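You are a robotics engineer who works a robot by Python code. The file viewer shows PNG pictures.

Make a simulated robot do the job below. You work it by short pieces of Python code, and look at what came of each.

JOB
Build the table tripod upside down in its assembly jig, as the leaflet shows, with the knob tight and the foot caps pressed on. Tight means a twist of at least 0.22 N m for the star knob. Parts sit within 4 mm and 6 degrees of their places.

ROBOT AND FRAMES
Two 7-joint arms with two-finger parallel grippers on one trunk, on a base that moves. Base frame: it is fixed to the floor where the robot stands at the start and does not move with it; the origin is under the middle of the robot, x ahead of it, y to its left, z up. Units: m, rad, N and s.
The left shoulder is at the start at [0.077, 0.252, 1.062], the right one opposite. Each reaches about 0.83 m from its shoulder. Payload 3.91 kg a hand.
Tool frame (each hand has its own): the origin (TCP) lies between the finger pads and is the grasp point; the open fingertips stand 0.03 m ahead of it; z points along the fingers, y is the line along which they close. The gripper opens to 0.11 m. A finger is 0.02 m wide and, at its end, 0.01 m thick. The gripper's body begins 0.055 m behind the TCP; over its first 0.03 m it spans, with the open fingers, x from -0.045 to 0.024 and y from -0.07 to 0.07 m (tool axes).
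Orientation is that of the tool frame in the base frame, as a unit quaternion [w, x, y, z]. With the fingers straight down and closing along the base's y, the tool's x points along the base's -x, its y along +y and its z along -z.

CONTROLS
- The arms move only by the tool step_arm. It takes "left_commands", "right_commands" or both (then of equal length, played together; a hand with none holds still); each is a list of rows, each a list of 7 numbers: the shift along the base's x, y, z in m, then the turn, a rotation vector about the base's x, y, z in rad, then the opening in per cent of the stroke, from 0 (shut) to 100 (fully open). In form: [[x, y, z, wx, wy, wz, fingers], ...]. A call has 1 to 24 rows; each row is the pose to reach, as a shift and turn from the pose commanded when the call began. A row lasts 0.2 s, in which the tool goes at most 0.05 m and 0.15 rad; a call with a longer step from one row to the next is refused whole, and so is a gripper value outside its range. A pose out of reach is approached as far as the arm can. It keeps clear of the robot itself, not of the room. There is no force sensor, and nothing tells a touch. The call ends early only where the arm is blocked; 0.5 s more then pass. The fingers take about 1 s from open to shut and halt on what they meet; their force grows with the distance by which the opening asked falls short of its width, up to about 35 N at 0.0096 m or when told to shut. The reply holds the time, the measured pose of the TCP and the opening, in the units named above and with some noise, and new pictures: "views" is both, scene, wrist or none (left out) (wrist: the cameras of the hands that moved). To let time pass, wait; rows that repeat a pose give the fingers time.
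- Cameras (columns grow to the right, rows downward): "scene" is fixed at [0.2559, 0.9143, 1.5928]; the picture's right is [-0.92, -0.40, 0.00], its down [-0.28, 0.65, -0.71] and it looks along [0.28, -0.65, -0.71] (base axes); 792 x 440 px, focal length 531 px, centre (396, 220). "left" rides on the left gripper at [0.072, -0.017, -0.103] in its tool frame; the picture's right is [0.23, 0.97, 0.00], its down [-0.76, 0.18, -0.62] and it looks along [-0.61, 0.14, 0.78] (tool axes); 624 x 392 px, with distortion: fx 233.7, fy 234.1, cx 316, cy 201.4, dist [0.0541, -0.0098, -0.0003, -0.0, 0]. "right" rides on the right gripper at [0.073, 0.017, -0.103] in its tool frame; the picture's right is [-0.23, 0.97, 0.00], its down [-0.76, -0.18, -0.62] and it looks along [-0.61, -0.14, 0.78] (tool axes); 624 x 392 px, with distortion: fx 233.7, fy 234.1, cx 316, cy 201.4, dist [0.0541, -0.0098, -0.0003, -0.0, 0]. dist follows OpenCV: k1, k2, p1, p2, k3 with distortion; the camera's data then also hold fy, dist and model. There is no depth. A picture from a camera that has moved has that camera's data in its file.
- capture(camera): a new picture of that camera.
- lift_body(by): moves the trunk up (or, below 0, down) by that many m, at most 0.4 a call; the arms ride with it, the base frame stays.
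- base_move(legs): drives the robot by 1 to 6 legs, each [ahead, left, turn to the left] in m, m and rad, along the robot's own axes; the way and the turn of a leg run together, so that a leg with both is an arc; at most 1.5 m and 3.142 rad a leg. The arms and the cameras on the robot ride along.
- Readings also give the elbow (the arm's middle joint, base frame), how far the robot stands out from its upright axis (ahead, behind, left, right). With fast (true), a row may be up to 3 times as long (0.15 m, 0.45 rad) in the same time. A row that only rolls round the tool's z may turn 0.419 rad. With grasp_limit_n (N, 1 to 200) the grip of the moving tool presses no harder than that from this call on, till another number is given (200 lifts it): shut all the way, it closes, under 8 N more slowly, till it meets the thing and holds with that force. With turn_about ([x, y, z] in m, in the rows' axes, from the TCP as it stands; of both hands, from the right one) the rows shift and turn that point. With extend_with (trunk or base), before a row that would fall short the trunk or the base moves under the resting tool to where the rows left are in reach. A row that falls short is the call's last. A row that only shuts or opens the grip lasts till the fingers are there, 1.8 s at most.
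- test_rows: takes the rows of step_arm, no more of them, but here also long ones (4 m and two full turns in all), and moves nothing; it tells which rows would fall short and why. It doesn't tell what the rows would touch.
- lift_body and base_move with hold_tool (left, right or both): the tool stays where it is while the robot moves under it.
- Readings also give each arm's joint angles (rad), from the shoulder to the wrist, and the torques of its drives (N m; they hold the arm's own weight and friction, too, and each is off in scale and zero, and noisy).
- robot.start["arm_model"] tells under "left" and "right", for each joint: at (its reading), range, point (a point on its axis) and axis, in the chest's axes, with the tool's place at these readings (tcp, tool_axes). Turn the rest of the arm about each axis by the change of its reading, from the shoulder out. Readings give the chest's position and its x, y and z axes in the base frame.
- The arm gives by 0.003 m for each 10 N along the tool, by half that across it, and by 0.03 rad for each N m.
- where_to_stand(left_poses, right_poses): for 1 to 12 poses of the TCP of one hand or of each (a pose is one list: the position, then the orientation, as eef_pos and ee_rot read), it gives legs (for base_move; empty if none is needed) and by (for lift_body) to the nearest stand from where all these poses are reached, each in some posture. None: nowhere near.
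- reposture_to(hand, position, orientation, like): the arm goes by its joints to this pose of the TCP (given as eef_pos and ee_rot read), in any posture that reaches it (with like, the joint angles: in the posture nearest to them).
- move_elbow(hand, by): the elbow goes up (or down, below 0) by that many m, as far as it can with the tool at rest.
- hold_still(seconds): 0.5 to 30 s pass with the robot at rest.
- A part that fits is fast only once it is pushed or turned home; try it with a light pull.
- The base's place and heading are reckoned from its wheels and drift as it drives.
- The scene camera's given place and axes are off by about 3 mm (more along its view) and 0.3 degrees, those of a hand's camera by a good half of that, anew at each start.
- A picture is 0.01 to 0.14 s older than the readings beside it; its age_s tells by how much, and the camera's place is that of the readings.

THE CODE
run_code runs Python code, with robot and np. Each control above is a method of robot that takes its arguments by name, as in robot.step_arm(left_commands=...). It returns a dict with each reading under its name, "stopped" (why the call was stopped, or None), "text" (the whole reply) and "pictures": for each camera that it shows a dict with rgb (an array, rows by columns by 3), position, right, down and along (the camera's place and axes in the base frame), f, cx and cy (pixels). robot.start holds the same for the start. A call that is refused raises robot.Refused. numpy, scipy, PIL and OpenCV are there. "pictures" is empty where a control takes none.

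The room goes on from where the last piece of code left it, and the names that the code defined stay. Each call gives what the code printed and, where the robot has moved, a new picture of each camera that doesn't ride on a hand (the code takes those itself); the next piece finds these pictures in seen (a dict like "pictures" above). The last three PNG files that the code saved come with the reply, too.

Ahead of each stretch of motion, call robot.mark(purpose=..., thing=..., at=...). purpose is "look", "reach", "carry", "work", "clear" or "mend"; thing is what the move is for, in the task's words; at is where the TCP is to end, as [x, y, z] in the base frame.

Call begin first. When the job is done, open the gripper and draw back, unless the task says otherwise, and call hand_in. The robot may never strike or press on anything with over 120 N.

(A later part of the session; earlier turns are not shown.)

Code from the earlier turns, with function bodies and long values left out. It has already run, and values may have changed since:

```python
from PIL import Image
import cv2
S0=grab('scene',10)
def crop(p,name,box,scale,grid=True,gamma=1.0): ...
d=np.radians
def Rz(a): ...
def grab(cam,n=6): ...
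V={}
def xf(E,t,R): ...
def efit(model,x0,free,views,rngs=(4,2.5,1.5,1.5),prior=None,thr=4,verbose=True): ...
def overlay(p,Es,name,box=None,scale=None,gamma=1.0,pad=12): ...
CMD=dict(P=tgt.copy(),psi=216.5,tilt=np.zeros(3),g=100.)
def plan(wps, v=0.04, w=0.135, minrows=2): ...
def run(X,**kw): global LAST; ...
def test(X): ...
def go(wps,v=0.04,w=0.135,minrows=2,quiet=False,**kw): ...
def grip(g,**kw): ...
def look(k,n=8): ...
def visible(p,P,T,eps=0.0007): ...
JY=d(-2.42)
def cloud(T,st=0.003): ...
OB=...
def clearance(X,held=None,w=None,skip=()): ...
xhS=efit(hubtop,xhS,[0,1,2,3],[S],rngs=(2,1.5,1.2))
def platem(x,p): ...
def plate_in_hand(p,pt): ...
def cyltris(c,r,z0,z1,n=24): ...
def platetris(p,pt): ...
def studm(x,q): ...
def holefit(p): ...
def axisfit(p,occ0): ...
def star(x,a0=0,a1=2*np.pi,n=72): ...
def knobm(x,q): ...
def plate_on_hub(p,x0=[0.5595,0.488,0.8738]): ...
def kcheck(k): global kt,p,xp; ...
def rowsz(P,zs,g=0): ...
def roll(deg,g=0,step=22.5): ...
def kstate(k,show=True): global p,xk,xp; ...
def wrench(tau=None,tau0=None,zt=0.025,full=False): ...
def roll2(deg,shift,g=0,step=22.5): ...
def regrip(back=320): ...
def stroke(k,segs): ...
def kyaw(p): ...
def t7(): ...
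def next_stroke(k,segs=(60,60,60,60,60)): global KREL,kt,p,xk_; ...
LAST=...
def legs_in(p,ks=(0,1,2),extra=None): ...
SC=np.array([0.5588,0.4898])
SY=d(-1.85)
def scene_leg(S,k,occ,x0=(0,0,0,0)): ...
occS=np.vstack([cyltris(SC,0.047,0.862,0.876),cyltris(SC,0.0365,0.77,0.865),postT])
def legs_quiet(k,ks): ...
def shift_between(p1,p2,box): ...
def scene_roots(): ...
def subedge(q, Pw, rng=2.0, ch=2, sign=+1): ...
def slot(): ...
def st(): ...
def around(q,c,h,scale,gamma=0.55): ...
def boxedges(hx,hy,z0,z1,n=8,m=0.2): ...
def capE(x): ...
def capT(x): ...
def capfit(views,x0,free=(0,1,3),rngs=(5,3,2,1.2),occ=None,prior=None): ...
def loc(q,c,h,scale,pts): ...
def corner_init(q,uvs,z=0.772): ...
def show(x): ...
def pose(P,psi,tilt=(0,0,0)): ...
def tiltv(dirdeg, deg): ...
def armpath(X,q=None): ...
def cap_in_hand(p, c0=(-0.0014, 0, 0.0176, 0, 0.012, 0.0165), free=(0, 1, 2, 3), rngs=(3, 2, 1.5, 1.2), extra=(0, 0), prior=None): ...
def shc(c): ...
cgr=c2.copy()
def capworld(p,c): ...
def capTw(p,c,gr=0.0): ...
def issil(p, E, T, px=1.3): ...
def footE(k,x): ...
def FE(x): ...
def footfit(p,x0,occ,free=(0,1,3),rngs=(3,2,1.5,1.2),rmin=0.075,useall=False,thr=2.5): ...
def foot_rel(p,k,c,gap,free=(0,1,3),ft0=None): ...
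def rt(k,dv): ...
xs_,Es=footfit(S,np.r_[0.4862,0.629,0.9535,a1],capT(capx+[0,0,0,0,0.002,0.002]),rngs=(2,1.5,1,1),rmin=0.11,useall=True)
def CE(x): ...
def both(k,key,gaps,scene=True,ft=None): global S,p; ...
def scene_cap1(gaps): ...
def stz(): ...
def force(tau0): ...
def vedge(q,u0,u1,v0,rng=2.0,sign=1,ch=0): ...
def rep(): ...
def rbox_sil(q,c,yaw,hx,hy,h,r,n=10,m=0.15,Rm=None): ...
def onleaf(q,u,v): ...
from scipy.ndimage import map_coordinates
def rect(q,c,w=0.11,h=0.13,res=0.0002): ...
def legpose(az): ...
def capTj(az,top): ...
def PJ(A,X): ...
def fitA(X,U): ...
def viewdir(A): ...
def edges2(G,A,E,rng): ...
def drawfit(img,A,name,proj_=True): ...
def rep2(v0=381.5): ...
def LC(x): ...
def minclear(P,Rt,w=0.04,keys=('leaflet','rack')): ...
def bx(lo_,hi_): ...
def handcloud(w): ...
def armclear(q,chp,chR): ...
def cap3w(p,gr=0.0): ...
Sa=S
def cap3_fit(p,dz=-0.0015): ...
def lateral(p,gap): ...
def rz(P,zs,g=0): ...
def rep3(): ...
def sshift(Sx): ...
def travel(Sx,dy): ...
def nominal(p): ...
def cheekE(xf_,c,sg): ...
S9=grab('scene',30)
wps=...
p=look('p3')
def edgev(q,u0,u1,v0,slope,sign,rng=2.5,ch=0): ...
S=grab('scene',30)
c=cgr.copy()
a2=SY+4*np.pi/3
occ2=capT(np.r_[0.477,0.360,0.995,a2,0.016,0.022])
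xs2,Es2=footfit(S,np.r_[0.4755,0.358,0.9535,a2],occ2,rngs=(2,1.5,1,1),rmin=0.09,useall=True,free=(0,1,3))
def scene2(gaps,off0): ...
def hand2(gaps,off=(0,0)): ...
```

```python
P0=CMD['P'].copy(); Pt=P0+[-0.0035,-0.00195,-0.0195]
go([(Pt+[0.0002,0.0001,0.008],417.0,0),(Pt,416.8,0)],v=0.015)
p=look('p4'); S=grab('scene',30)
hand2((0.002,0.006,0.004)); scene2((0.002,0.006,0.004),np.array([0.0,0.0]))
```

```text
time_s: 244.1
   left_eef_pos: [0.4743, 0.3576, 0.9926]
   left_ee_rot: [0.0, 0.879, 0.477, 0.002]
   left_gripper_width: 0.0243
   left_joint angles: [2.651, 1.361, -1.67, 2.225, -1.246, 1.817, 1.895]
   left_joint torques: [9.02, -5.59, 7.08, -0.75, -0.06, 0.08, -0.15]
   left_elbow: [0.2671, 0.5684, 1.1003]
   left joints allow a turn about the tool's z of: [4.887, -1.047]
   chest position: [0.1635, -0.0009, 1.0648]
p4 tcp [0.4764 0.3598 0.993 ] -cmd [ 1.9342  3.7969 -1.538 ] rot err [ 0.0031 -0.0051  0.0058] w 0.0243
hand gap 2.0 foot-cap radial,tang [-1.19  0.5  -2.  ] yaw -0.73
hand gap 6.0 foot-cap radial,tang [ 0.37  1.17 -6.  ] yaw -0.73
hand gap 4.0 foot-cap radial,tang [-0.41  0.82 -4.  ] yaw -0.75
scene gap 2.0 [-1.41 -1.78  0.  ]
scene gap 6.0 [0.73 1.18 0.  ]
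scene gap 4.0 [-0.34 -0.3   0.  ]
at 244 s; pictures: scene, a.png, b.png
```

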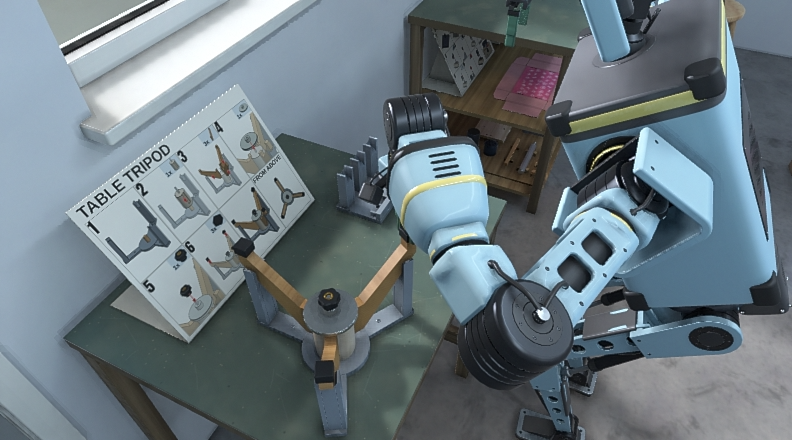

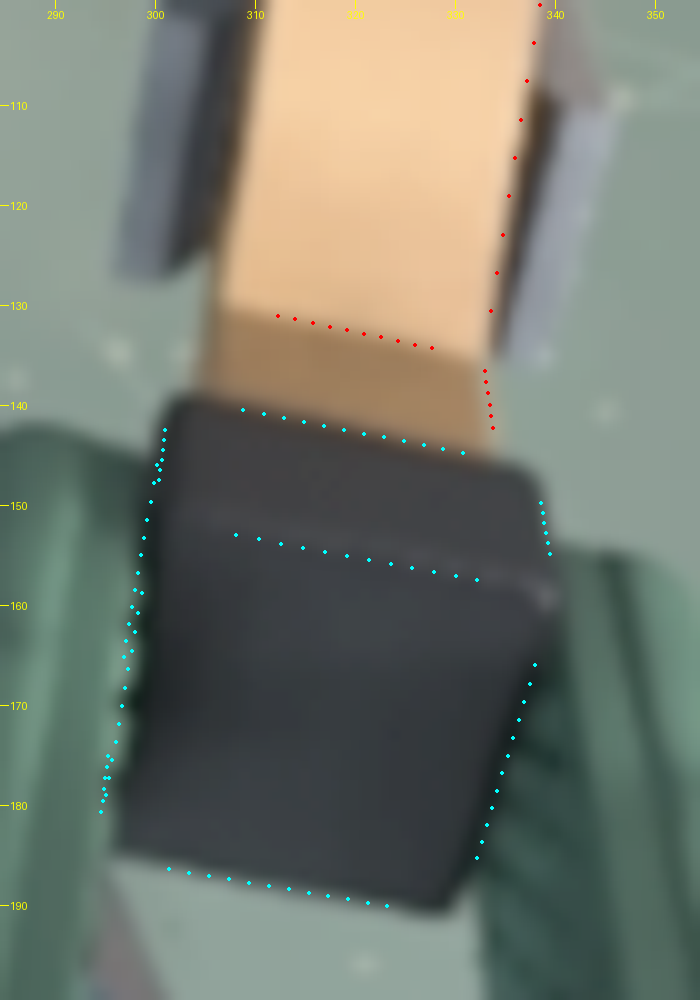

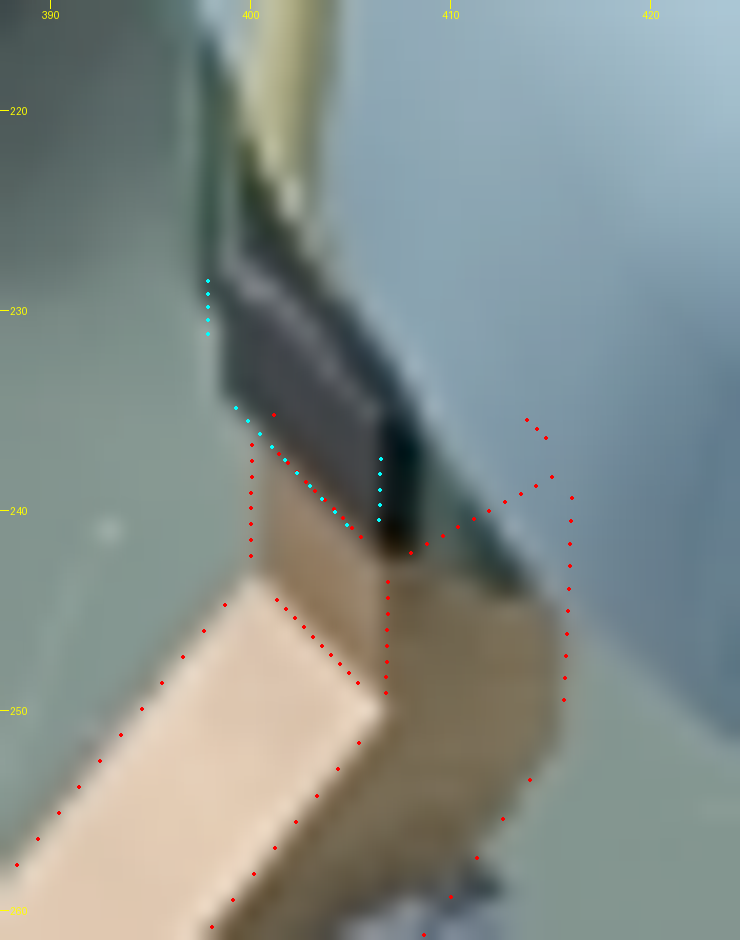

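```python
robot.mark(purpose='work',thing='foot cap',at=[0.475,0.3576,0.978])
tau1=np.array(LAST['left_joint torques']); P1=CMD['P'][:2]+[0.0008,0.0]; z0=CMD['P'][2]
run(rz(P1,(z0-0.002,z0-0.005,z0-0.009))); rep3()
p=look('p5'); S=grab('scene',30); gap=LAST['left_eef_pos'][2]-0.989
hand2((gap,)); crop(S,'b.png',(388,215,425,262),20,gamma=0.7)
```

```text
cmd 0.9855 pos [0.4753, 0.3573, 0.9838] lag -1.7 F [-1.   1.9 -1.3] w 0.0243
p5 tcp [0.4759 0.3592 0.985 ] -cmd [ 0.5789  3.1292 -0.5092] rot err [ 0.0021 -0.0027  0.0043] w 0.0243
hand gap -5.2 foot-cap radial,tang [-0.62  0.3   5.2 ] yaw -0.26
at 245 s; pictures: scene, a.png, b.png
```

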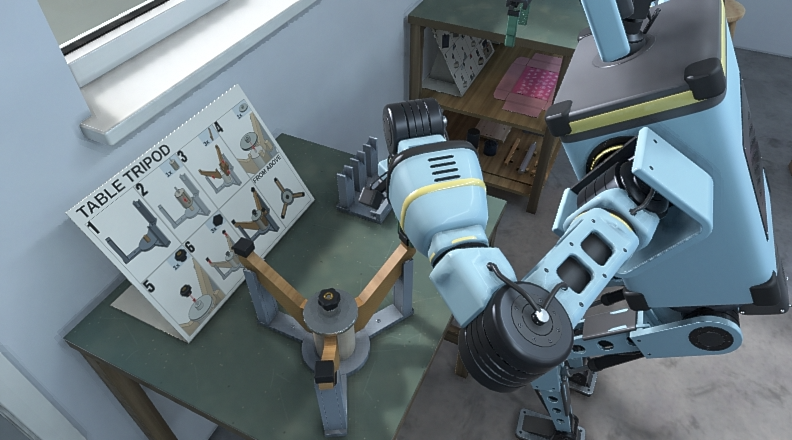

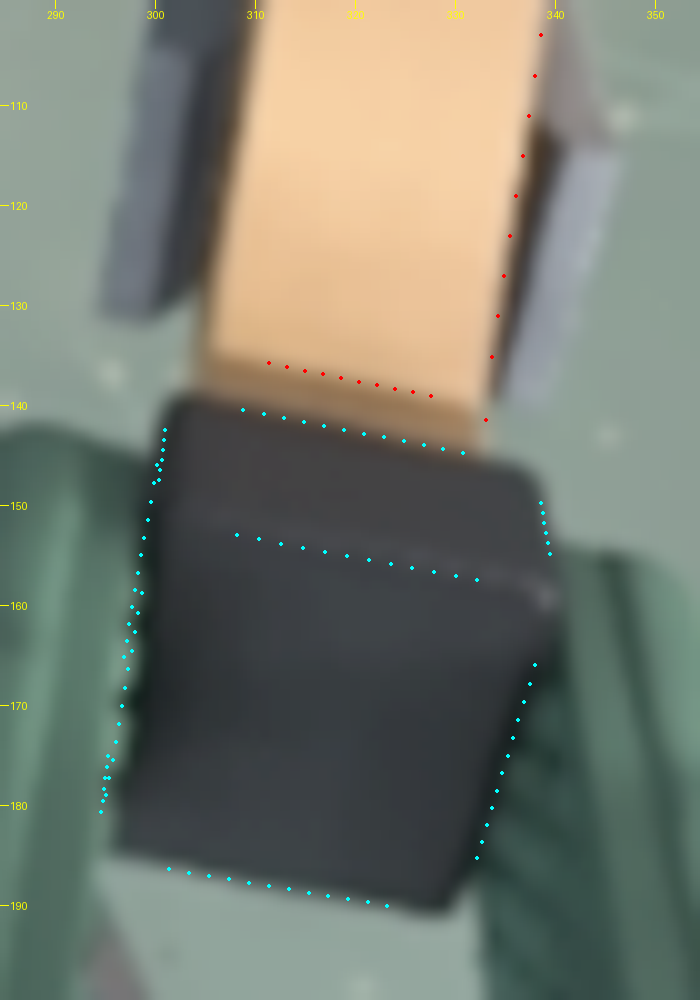

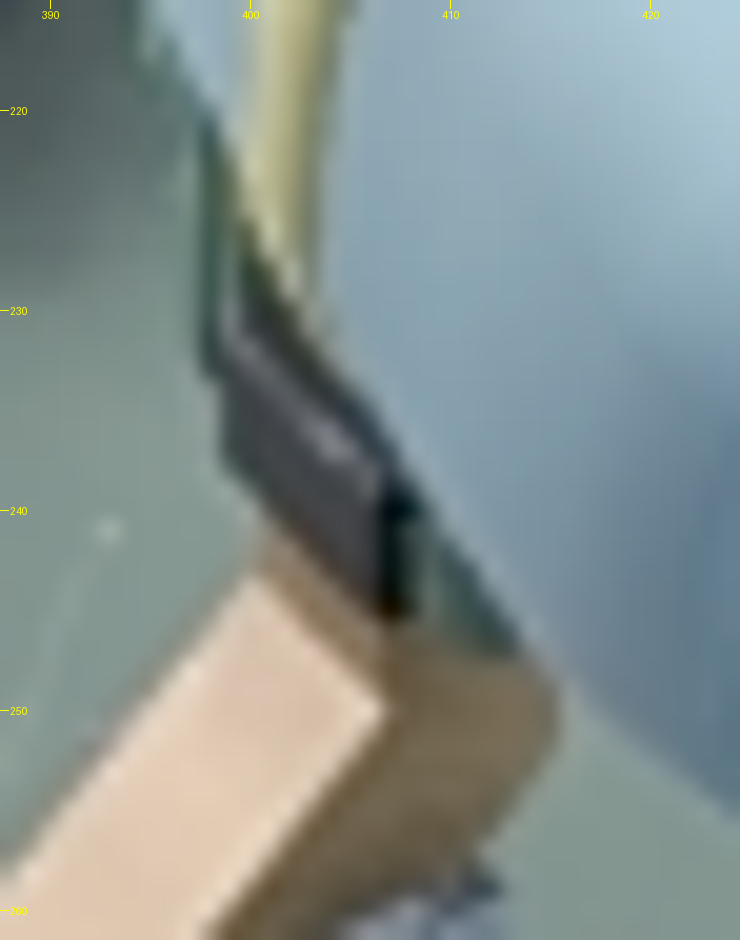

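```python
P1=CMD['P'][:2]+[0.0003,0.0002]
run(rz(P1,(0.982,0.978,0.974,0.970))); rep3()
def capedge(q):
    t=np.arange(-4,4.01,0.05); im=q['f32'][...,0]
    pr=np.mean([map_coordinates(im,[244.0+1.04*(u-403)+t,np.full_like(t,u)],order=3) for u in np.arange(401.5,405.1,0.5)],0); g=np.clip(np.gradient(pr),0,None); g[t>1.6]=0
    return round(244+float(t[np.argmax(g)]),2)
p=look('p6'); Sx=grab('scene',30); print('cap edge',capedge(S),capedge(Sx))
print('cap in hand',shift_between(V['p5'],p,(302,148,333,193)))
Image.fromarray(np.hstack([np.array(crop(V[k],'/tmp/_t.jpg',(280,100,355,200),8,gamma=0.7)) for k in ('n6','p6')])).save('a.png'); crop(Sx,'b.png',(388,215,425,262),20,gamma=0.7)
```

```text
cmd 0.9700 pos [0.4759, 0.3578, 0.977] lag 7.0 F [  0.   -0.2 -22.3] w 0.0243
p6 tcp [0.4768 0.3588 0.9784] -cmd [1.1709 2.5186 8.3596] rot err [ 0.0053 -0.0071  0.0062] w 0.0243
cap edge 245.6 245.6
cap in hand (np.float32(-0.21), array([-0.2 ,  0.06], dtype=float32))
at 246 s; pictures: scene, a.png, b.png
```

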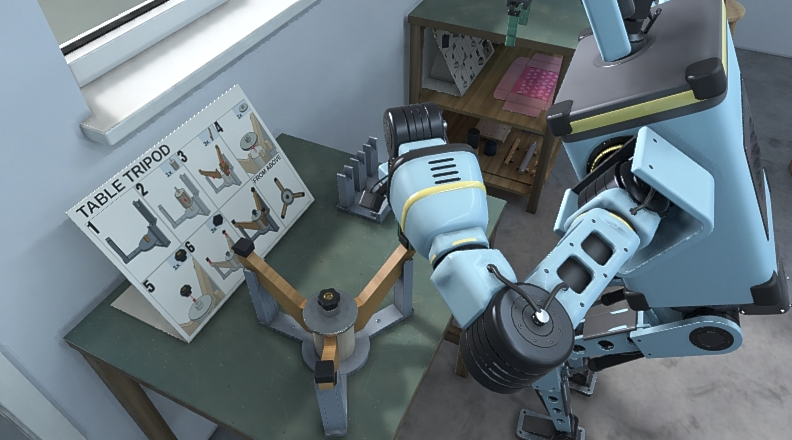

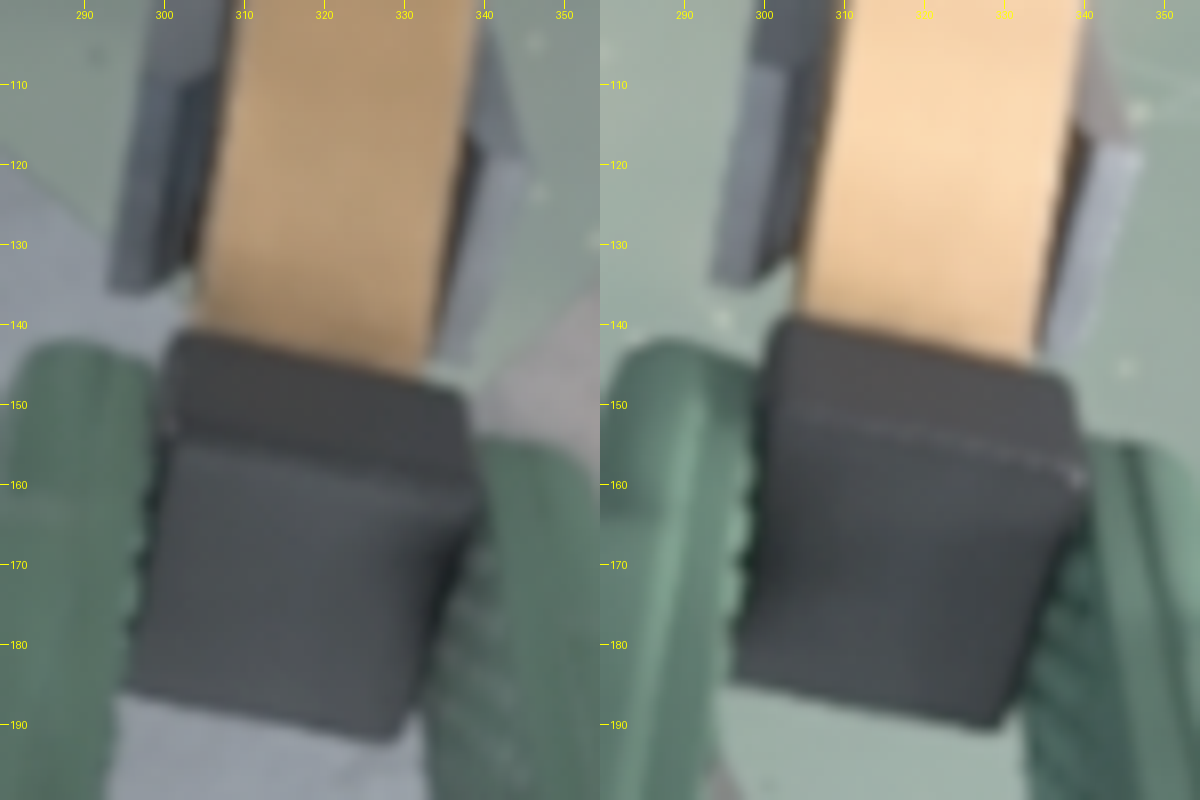

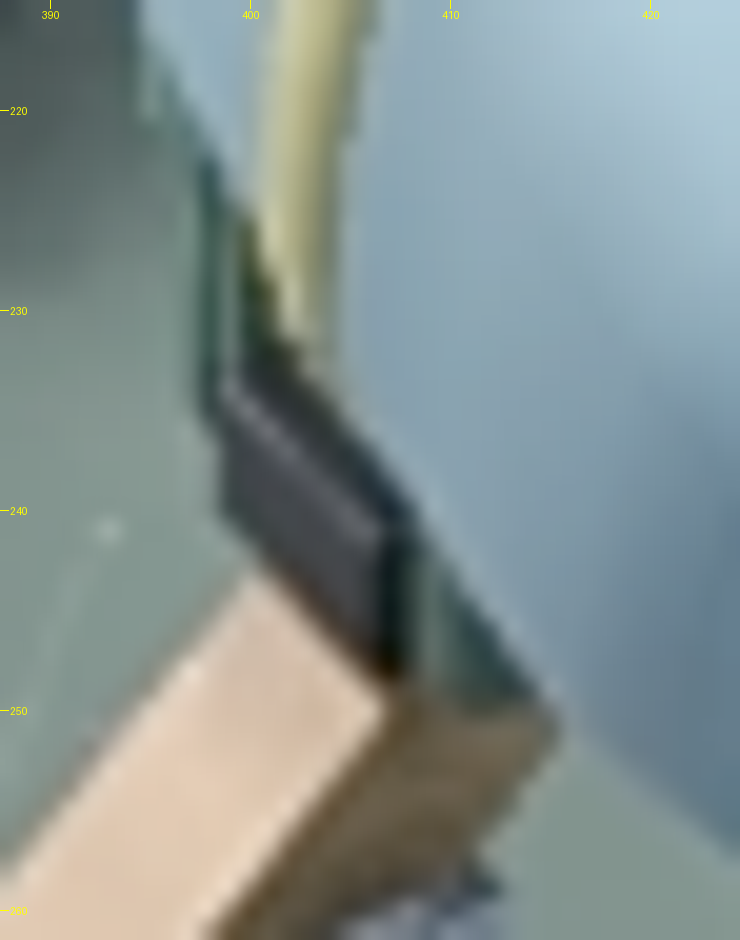

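```python
run(rz(P1,(0.976,0.9805))); rep3()
p=look('p7'); Sy=grab('scene',30)
def tshift(A_,B_,box):
    a=cv2.resize(A_['f32'][box[1]:box[3],box[0]:box[2]].astype(np.float32),None,fx=10,fy=10,interpolation=cv2.INTER_CUBIC); b=cv2.resize(B_['f32'][box[1]-4:box[3]+4,box[0]-4:box[2]+4].astype(np.float32),None,fx=10,fy=10,interpolation=cv2.INTER_CUBIC)
    r_=cv2.matchTemplate(b,a,cv2.TM_SQDIFF); mn=np.unravel_index(r_.argmin(),r_.shape); return round(mn[1]/10-4,1),round(mn[0]/10-4,1)
print('cap in scene',tshift(Sx,Sy,(396,233,408,243)),'post in hand',tshift(V['p6'],p,(289,126,301,138)))
if force(tau1)[2]<2.2:
    run(rz(P1,(0.9814,))); rep3(); p=look('p7'); Sy=grab('scene',30)
    print('cap in scene',tshift(Sx,Sy,(396,233,408,243)),'post in hand',tshift(V['p6'],p,(289,126,301,138)))
Image.fromarray(np.hstack([np.array(crop(q,'/tmp/_t.jpg',(390,225,420,262),20,gamma=0.7)) for q in (Sx,Sy)])).save('b.png')
```

```text
cmd 0.9805 pos [0.4761, 0.3579, 0.9772] lag -3.3 F [-0.5  1.6  2.2] w 0.0243
p7 tcp [0.4763 0.3583 0.9771] -cmd [ 0.6759  2.0822 -3.4341] rot err [ 0.0036 -0.0034  0.0047] w 0.0243
cap in scene (np.float64(-0.2), np.float64(0.4)) post in hand (np.float64(0.0), np.float64(0.0))
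at 247 s; pictures: scene, b.png
```

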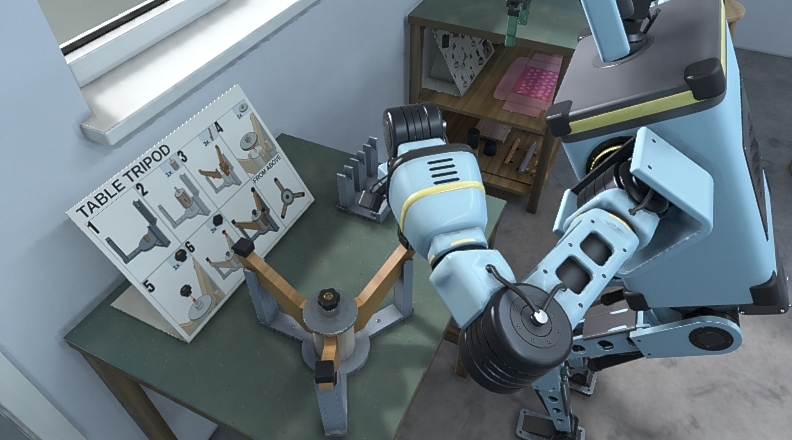

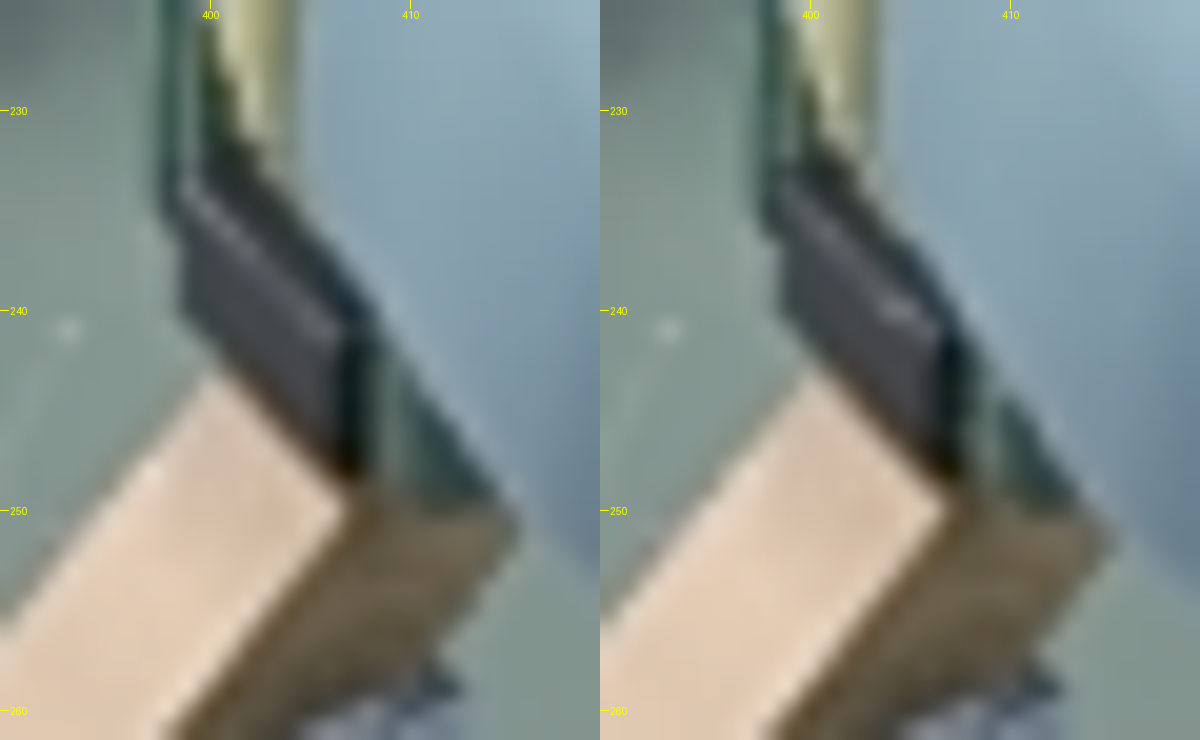

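```python
run(rz(P1,(0.9814,))); rep3(); p=look('p8'); Sy=grab('scene',30)
print('cap in scene',tshift(Sx,Sy,(396,233,408,243)),'post in hand',tshift(V['p6'],p,(289,126,301,138)))
Image.fromarray(np.hstack([np.array(crop(q,'/tmp/_t.jpg',(390,225,420,262),20,gamma=0.7)) for q in (Sx,Sy)])).save('b.png')
```

```text
cmd 0.9814 pos [0.4747, 0.3577, 0.9785] lag -2.9 F [0.1 1.7 2.2] w 0.0243
p8 tcp [0.4773 0.3571 0.9797] -cmd [ 1.7478  0.865  -1.6663] rot err [-0.0024 -0.0012  0.0046] w 0.0243
cap in scene (np.float64(-0.1), np.float64(0.3)) post in hand (np.float64(0.8), np.float64(-1.1))
at 247 s; pictures: scene, b.png
```

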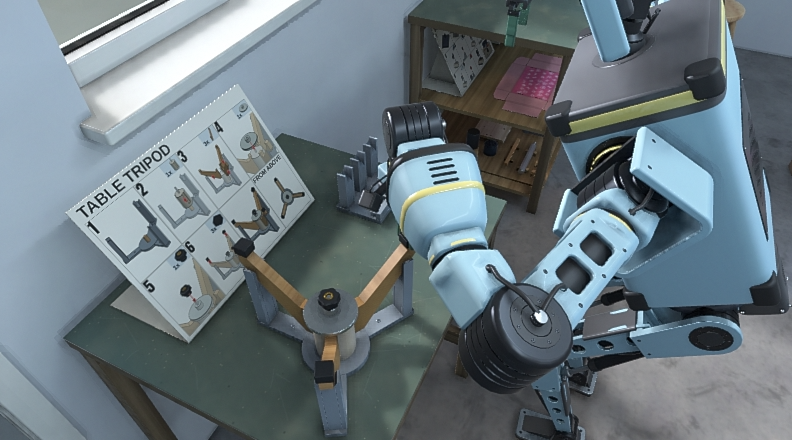

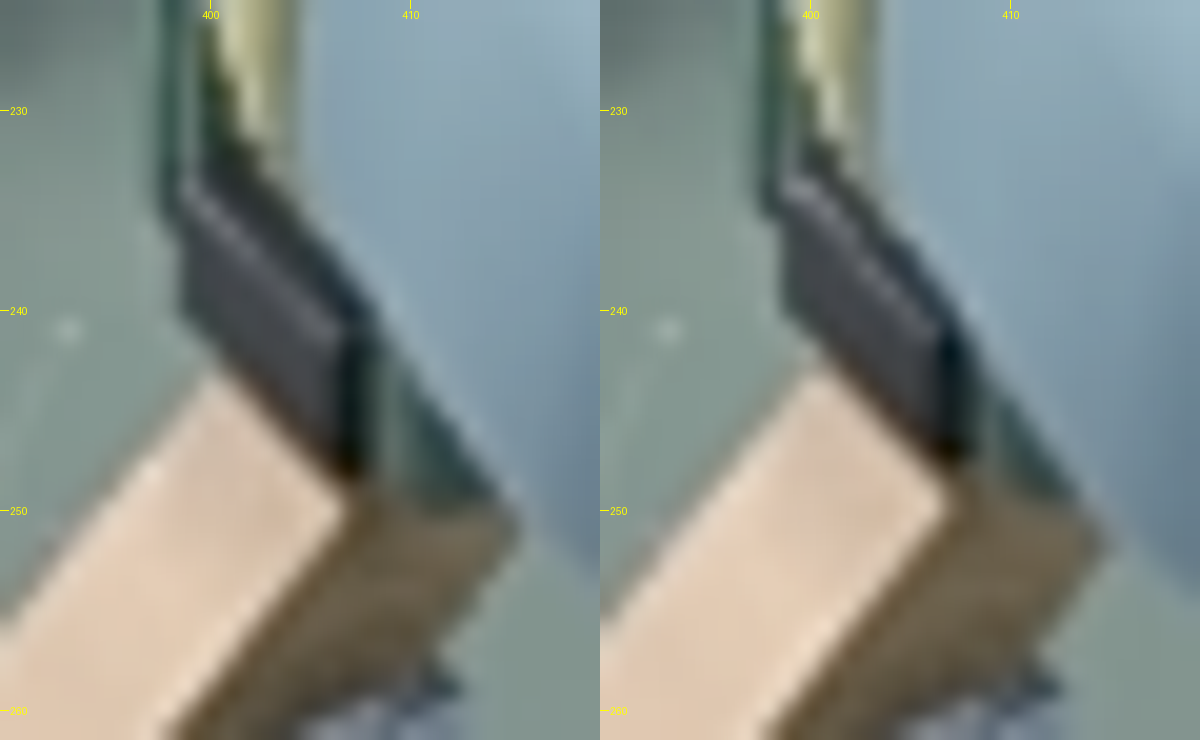

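```python
def line_off(q,u0,v0,u1,v1,sign,ch=0,rng=1.5):
    a=np.array([u0,v0]);b=np.array([u1,v1]); t_=(b-a)/np.linalg.norm(b-a); n=np.array([-t_[1],t_[0]]); s=np.arange(-rng-1,rng+1.01,0.05)
    pr=np.mean([map_coordinates(q['f32'][...,ch],[(c_+s[:,None]*n)[:,1],(c_+s[:,None]*n)[:,0]],order=3) for c_ in np.linspace(a,b,9)],0); g=np.clip(sign*np.gradient(pr),0,None)**3; g[abs(s)>rng]=0
    return round(float((g*s).sum()/g.sum()),2)
for nm,q in (('pressed',Sx),('pulled',Sy)):
    print(nm,'leg upper edge',line_off(q,398,245.6,390,255,-1),'leg lower edge',line_off(q,405.5,251.6,398,260.5,1),'crease',line_off(q,401.5,244.6,405.5,248.8,1),'cap top highlight/edge',line_off(q,398.9,240.4,400,241.6,1,ch=1),'outer slope',line_off(q,414.5,252.5,411,257,-1,ch=2))
for k in ('p6','p7','p8'):
    q=V[k]; print(k,'cap edge',edgev(q,308,328,142,0.195,-1),'leg right edge',line_off(q,338,105,333.5,138,1),'cheek end',line_off(q,294.5,135.5,298.5,136.2,1))
Image.fromarray(np.hstack([np.array(crop(V[k],'/tmp/_t.jpg',(285,100,350,160),10,gamma=0.9)) for k in ('p6','p8')])).save('a.png')
```

```text
pressed leg upper edge -0.34 leg lower edge -0.24 crease -0.29 cap top highlight/edge 0.23 outer slope -0.31
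pulled leg upper edge -0.23 leg lower edge -0.1 crease -0.7 cap top highlight/edge -0.11 outer slope -0.24
p6 cap edge 141.5 leg right edge -0.83 cheek end -0.16
p7 cap edge 141.5 leg right edge -0.86 cheek end -0.13
p8 cap edge 141.51 leg right edge -0.87 cheek end -0.73
at 247 s; pictures: a.png
```

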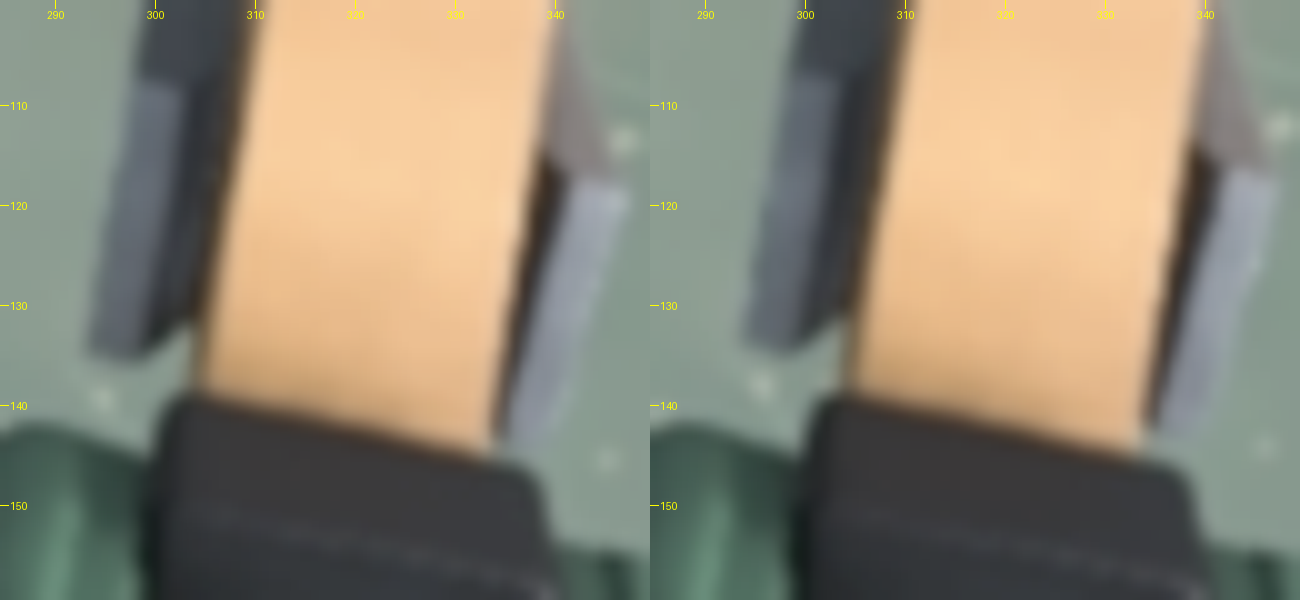

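```python
robot.mark(purpose='work',thing='foot cap',at=[0.4755,0.3577,0.977])
run(rz(P1,(0.978,0.9745,0.9745,0.978))); rep3()
p=look('p9'); print('post in hand',tshift(V['p6'],p,(289,126,301,138)))
OB['legcap2']=cloud(capT(np.r_[0.4745,0.357,0.9615,d(57.6),0.0125,0.018]),0.004)
sv=dict(CMD); CMD['g']=45
wps=[([P1[0],P1[1],1.015],None,45),([0.47,0.30,1.06],410,45),([0.47,0.20,1.075],400,45)]
X=plan(wps); CMD.update(sv); print(test(X)[:300]); clearance(X); Q=armpath(X)
```

```text
cmd 0.9780 pos [0.4742, 0.3565, 0.9777] lag -0.3 F [ 2.7  2.3 -3.9] w 0.0243
p9 tcp [0.4768 0.3569 0.9773] -cmd [ 1.2441  0.6302 -0.692 ] rot err [ 0.0033 -0.0027  0.0052] w 0.0243
post in hand (np.float64(0.6), np.float64(-0.1))
every row is in reach
7 rows
   ('hand', 'leg2') [(0, 21)]
   ('hand', 'legcap2') [(0, 13)]
   0 [  0.476   0.356   0.998 416.8  ] ('legcap2', 147, array([0.272, 0.57 , 1.099])) [ 2.64  1.35 -1.64  2.21 -1.23  1.83  1.9 ]
   1 [  0.474   0.349   1.031 415.852] ('legcap2', 172, array([0.282, 0.565, 1.113])) [ 2.69  1.3  -1.6   2.17 -1.16  1.89  1.91]
   2 [  0.471   0.32    1.052 412.335] ('legcap1', 182, array([0.302, 0.553, 1.132])) [ 2.72  1.22 -1.57  2.17 -1.08  1.89  1.95]
   3 [  0.47    0.286   1.064 408.521] ('legcap1', 185, array([0.324, 0.538, 1.15 ])) [ 2.73  1.12 -1.55  2.17 -1.03  1.87  1.98]
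   4 [  0.47    0.252   1.071 404.911] ('legcap1', 192, array([0.347, 0.519, 1.167])) [ 2.74  1.02 -1.54  2.16 -1.    1.83  2.01]
   5 [  0.47    0.216   1.075 401.486] ('legcap2', 202, array([0.369, 0.496, 1.182])) [ 2.74  0.91 -1.53  2.14 -0.98  1.79  2.03]
   6 [  0.47    0.2     1.075 400.   ] ('legcap2', 198, array([0.379, 0.485, 1.188])) [ 2.74  0.86 -1.52  2.13 -0.97  1.77  2.04]
at 248 s; pictures: scene
```

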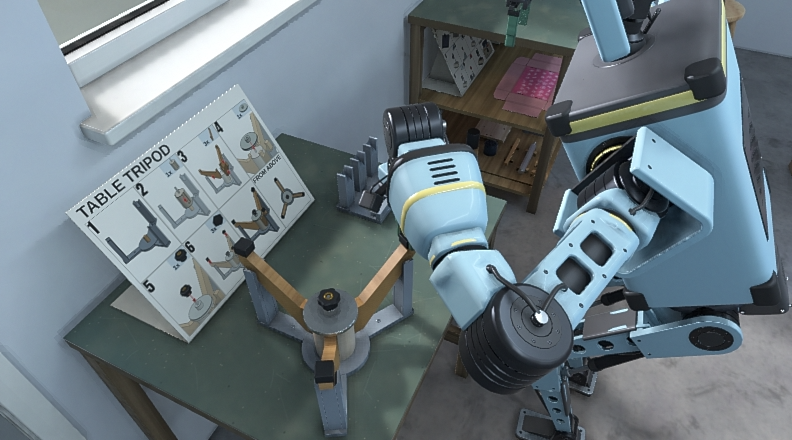

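```python
robot.mark(purpose='clear',thing='foot cap',at=[0.47,0.13,1.075])
grip(45)
p=look('p10'); print('cap in hand',shift_between(V['p9'],p,(305,148,330,193)),'post',tshift(V['p9'],p,(296,108,302,138)))
go([([P1[0],P1[1],1.015],None,45),([0.47,0.29,1.06],410,60),([0.47,0.13,1.075],398,80)])
SF=grab('scene',60); crop(SF,'a.png',(215,215,435,440),5,gamma=0.75)
print('cap1 edge',vedge(SF,321,329,382.3,rng=2.5),'foot',vedge(SF,321,331,388.5,sign=-1,ch=(0,2)))
print('slot',slot())
for j in range(3): scene_leg(SF,j,np.vstack([occS]+[capT(np.r_[SC+0.1562*np.array([np.cos(SY+k*2*np.pi/3),np.sin(SY+k*2*np.pi/3)]),0.963,SY+k*2*np.pi/3,0.014,0.024]) for k in range(3)]))
Image.fromarray(np.hstack([around(SF,np.r_[SC+0.1562*np.array([np.cos(SY+k*2*np.pi/3),np.sin(SY+k*2*np.pi/3)]),0.945],20,11,gamma=0.65) for k in range(3)])).save('b.png')
```

```text
width 0.0489
p10 tcp [0.4757 0.3579 0.9755] -cmd [ 0.1105  1.6416 -2.4917] rot err [ 0.003  -0.0035  0.0035] w 0.0489
cap in hand (np.float32(0.327), array([-0.05,  1.8 ], dtype=float32)) post (np.float64(-1.5), np.float64(1.2))
   time_s: 251.5
   left_eef_pos: [0.4695, 0.1309, 1.0733]
   left_ee_rot: [-0.002, 0.946, 0.325, 0.001]
   left_gripper_width: 0.0879
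   left_joint angles: [2.731, 0.654, -1.538, 2.079, -0.967, 1.679, 2.128]
   left_joint torques: [13.54, -0.76, 6.32, -2.33, 0.01, 0.18, -0.11]
   left_elbow: [0.4112, 0.4298, 1.2119]
   left joints allow a turn about the tool's z of: [5.236, -0.873]
   chest position: [0.1627, -0.0003, 1.0664]
cap1 edge 382.45 foot 388.79
Traceback (most recent call last):
  File "code193", line 7, in <module>
    print('slot',slot())
                 ~~~~^^
  File "code110", line 2, in slot
    q=grab('scene',20); o=subedge(q,np.c_[np.tile(e,(14,1)),zs]); return round(float(np.median(o)),2)
                                    ~~~~~^^^^^^^^^^^^^^^^^^^^^^
ValueError: all the input array dimensions except for the concatenation axis must match exactly, but along dimension 0, the array at index 0 has size 14 and the array at index 1 has size 1
at 252 s; pictures: scene, a.png
```

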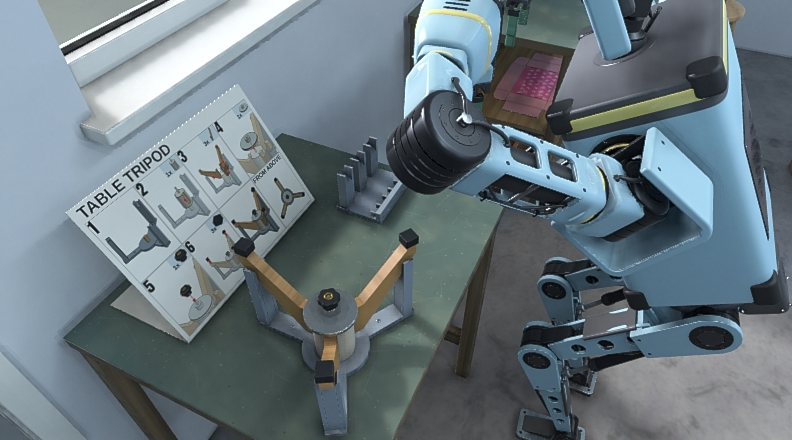

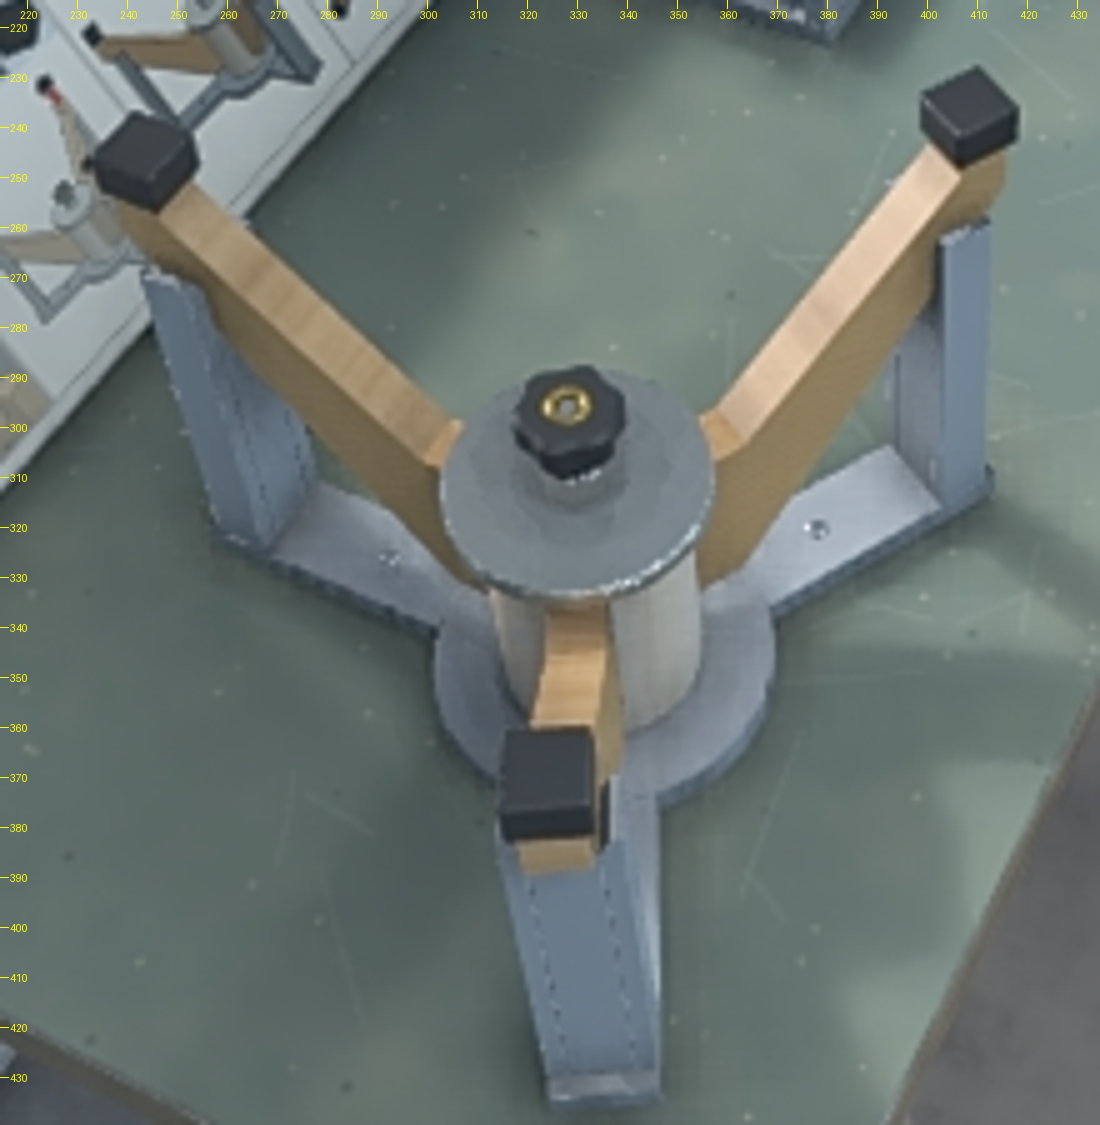

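```python
zs=np.linspace(0.812,0.845,14)
cx,cy,zt,yaw,R,hw,rb=xhS; a=yaw+2*np.pi/3; e=np.r_[cx,cy]+Rz(a)[:2,:2]@np.array([np.sqrt(R*R-hw*hw),hw])
o=np.median(subedge(SF,np.c_[np.tile(e,(14,1)),zs])); print('slot px',o,'hub yaw vs jig %.1f deg'%(-1.2+np.degrees((o-0.45)/0.6125e3/0.035)))
capsO=np.vstack([capT(np.r_[SC+0.1562*np.array([np.cos(SY+k*2*np.pi/3),np.sin(SY+k*2*np.pi/3)]),0.963,SY+k*2*np.pi/3,0.014,0.024]) for k in range(3)])
for j in range(3): scene_leg(SF,j,np.vstack([occS,capsO]))
Es=[]
for k in range(3):
    ak=SY+k*2*np.pi/3; f0=np.r_[SC+0.1562*np.array([np.cos(ak),np.sin(ak)]),0.9535,ak]
    xs_k,E1=footfit(SF,f0,capsO,rngs=(2,1.5,1,1),rmin=0.07,useall=True,free=(0,1,3))
    def M(x): return rbox_sil(SF,np.r_[xs_k[:2],x[0]],x[1],0.01255,0.01255,0.018,0.0012,n=8)
    x=np.array([0.960,xs_k[3]]); ok=M(x)[1]
    x=efit(lambda x,q:M(x)[0][ok],x,[0,1],[SF],rngs=(2,1.5,1,1),verbose=False)
    print('cap',k,'top above foot %.1f mm'%((x[0]-0.9535)*1e3),'yaw vs jig %.1f'%np.degrees(x[1]-ak),'foot vs jig',(Rz(ak)[:2,:2].T@(xs_k[:2]-f0[:2])*1e3).round(1)); Es+=[M(x)[0][ok]]
overlay(SF,Es,'b.png',box=(225,220,425,395),gamma=0.7)
q0_=dict(seen['scene']); 
Image.fromarray(np.hstack([np.array(crop(q,'/tmp/_t.jpg',(308,282,348,322),14,gamma=0.6)) for q in (S9,SF)])).save('a.png')
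print('knob since earlier',shift_between(S9,SF,(316,286,341,312)))
dd=np.abs(SF['f32']-S0['f32']).mean(-1); Image.fromarray(np.clip(dd*4,0,255).astype(np.uint8)).resize((1188,660)).save('c.png')
```

```text
slot px -0.1999999999999975 hub yaw vs jig -2.9 deg
leg 0 radial 0.02 lateral root -0.85 foot -1.62 yaw -0.39 roll -0.07
leg 1 radial -1.77 lateral root -1.86 foot 0.03 yaw 0.87 roll 0.03
leg 2 radial -0.15 lateral root -1.38 foot 0.80 yaw 1.03 roll 0.08
cap 0 top above foot 5.8 mm yaw vs jig 3.4 foot vs jig [-0.2 -1.4]
cap 1 top above foot 7.4 mm yaw vs jig 4.6 foot vs jig [3.7 1.1]
cap 2 top above foot 7.5 mm yaw vs jig 0.4 foot vs jig [-2.  -0.4]
knob since earlier (np.float32(0.262), array([-0.22, -0.04], dtype=float32))
at 252 s; pictures: b.png, a.png, c.png
```

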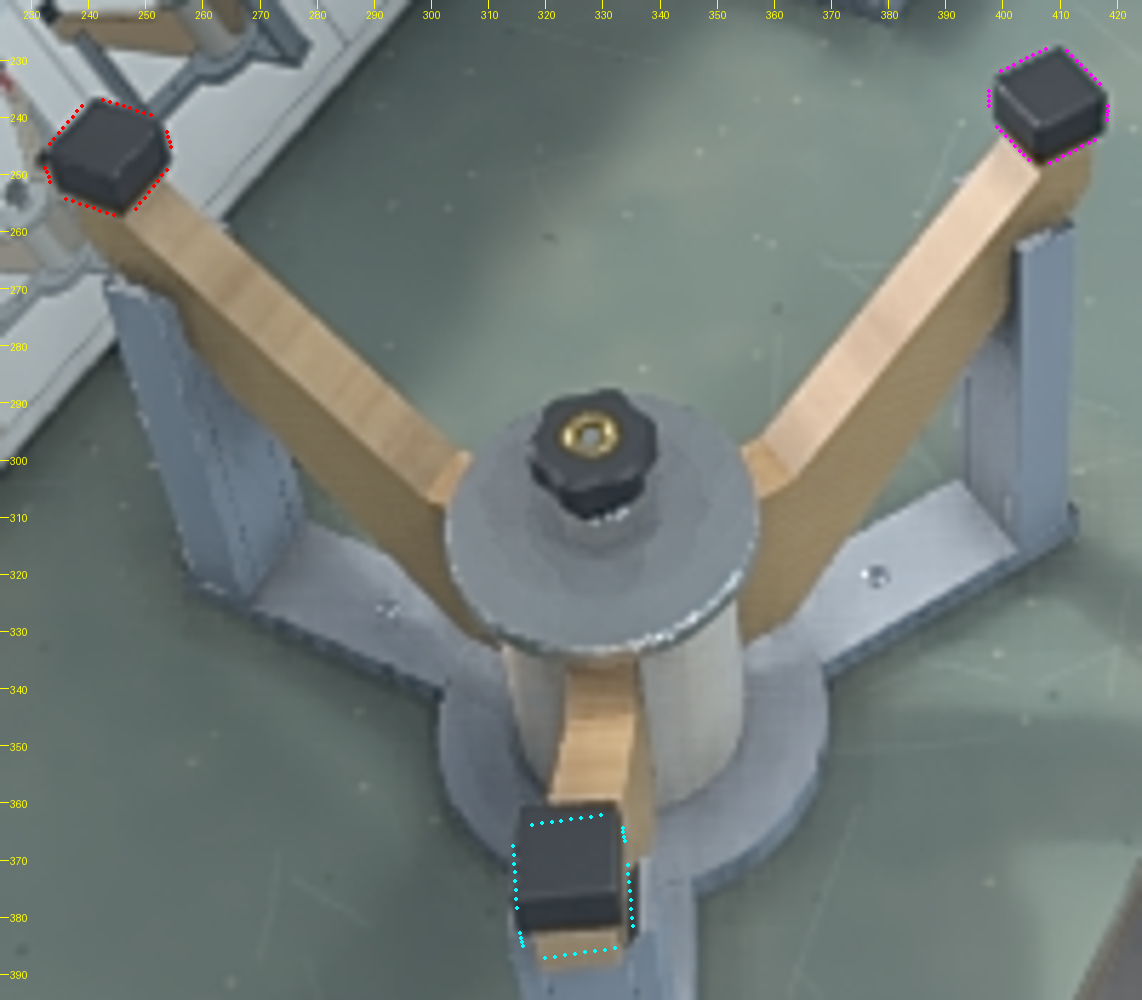

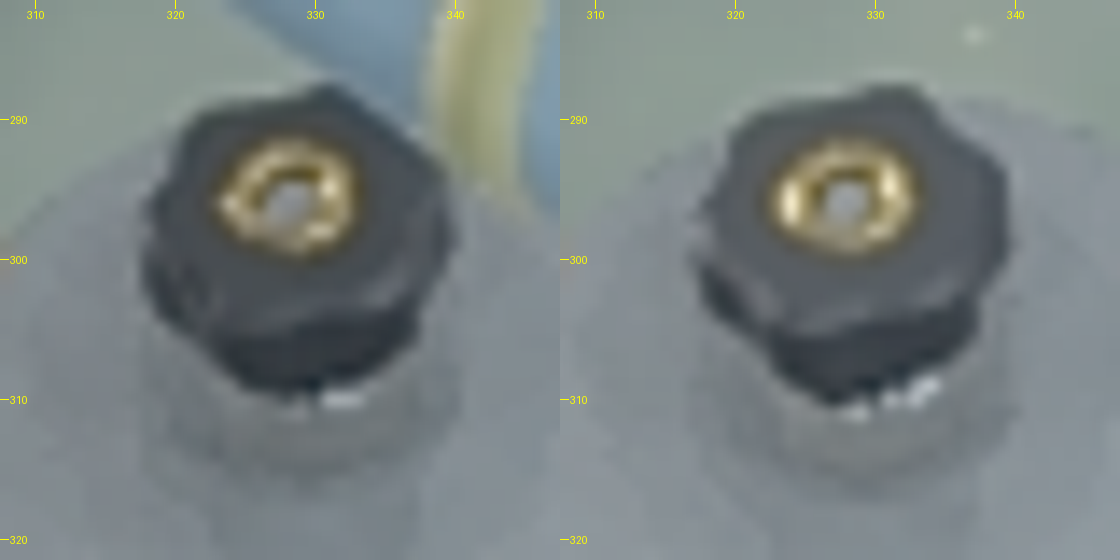

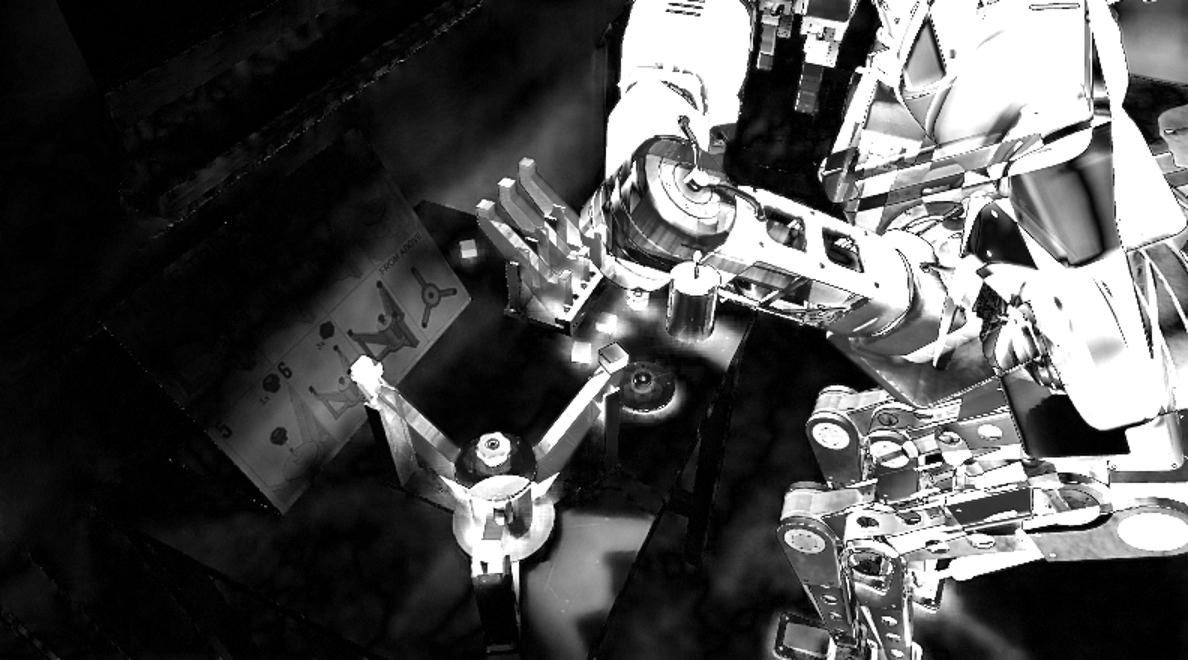

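```python
def M(x): return rbox_sil(SF,np.r_[x[2],x[3],x[0]],x[1],0.01255,0.01255,0.018,0.0012,n=8)
x=np.r_[0.9605,SY+2*np.pi/3,xs_[:2]]; ok=M(x)[1]
x=efit(lambda x,q:M(x)[0][ok],x,[0,1],[SF],rngs=(2,1.5,1,1),verbose=False); print('cap 1 top above foot %.1f'%((x[0]-0.9535)*1e3),'yaw vs jig %.1f'%np.degrees(x[1]-SY-2*np.pi/3))
overlay(SF,[M(x)[0][ok]],'b.png',pad=10,gamma=0.7)
Image.fromarray(np.hstack([np.array(crop(q,'/tmp/_t.jpg',(312,283,344,315),10,gamma=0.55)) for q in (Sa,S9,Sx,SF)])).save('a.png')
for nm,q in (('Sa',Sa),('Sx',Sx)): print(nm,shift_between(q,SF,(316,286,341,312)))
print(LAST['left_gripper_width'],LAST['right_gripper_width'])
```

```text
cap 1 top above foot 6.6 yaw vs jig 2.4
Sa (np.float32(0.037), array([-0.19,  0.05], dtype=float32))
Sx (np.float32(-0.235), array([-0.05, -0.  ], dtype=float32))
0.0879 0.11
at 252 s; pictures: b.png, a.png
```

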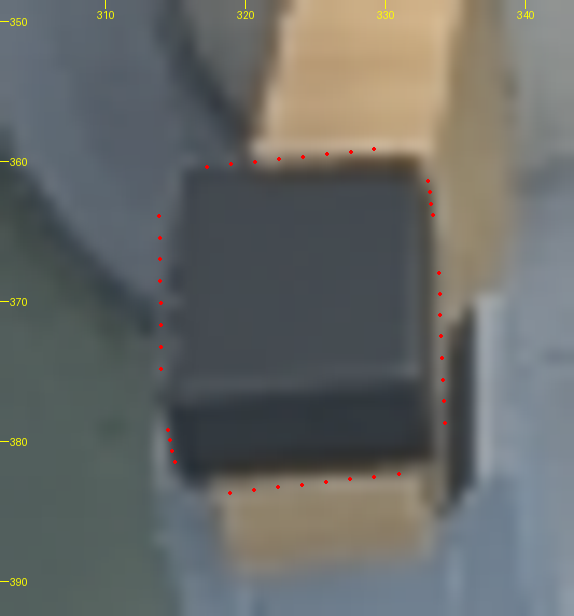

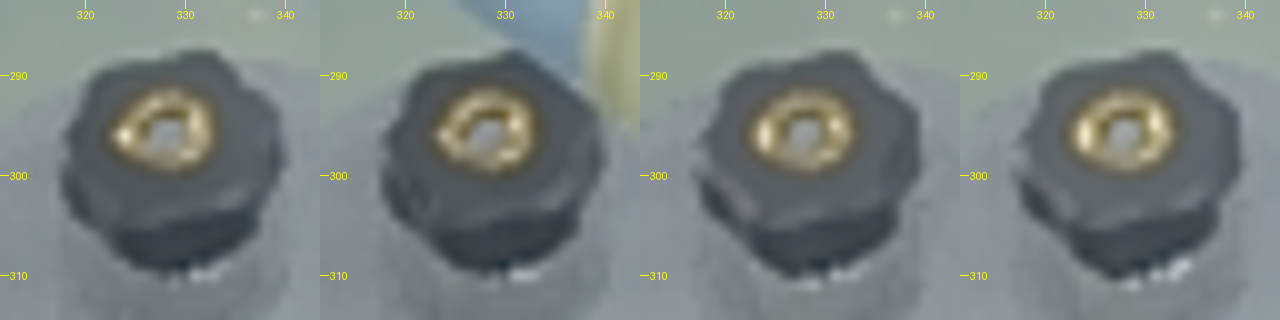

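Request:
hand_in()

```text
Handed in.
```

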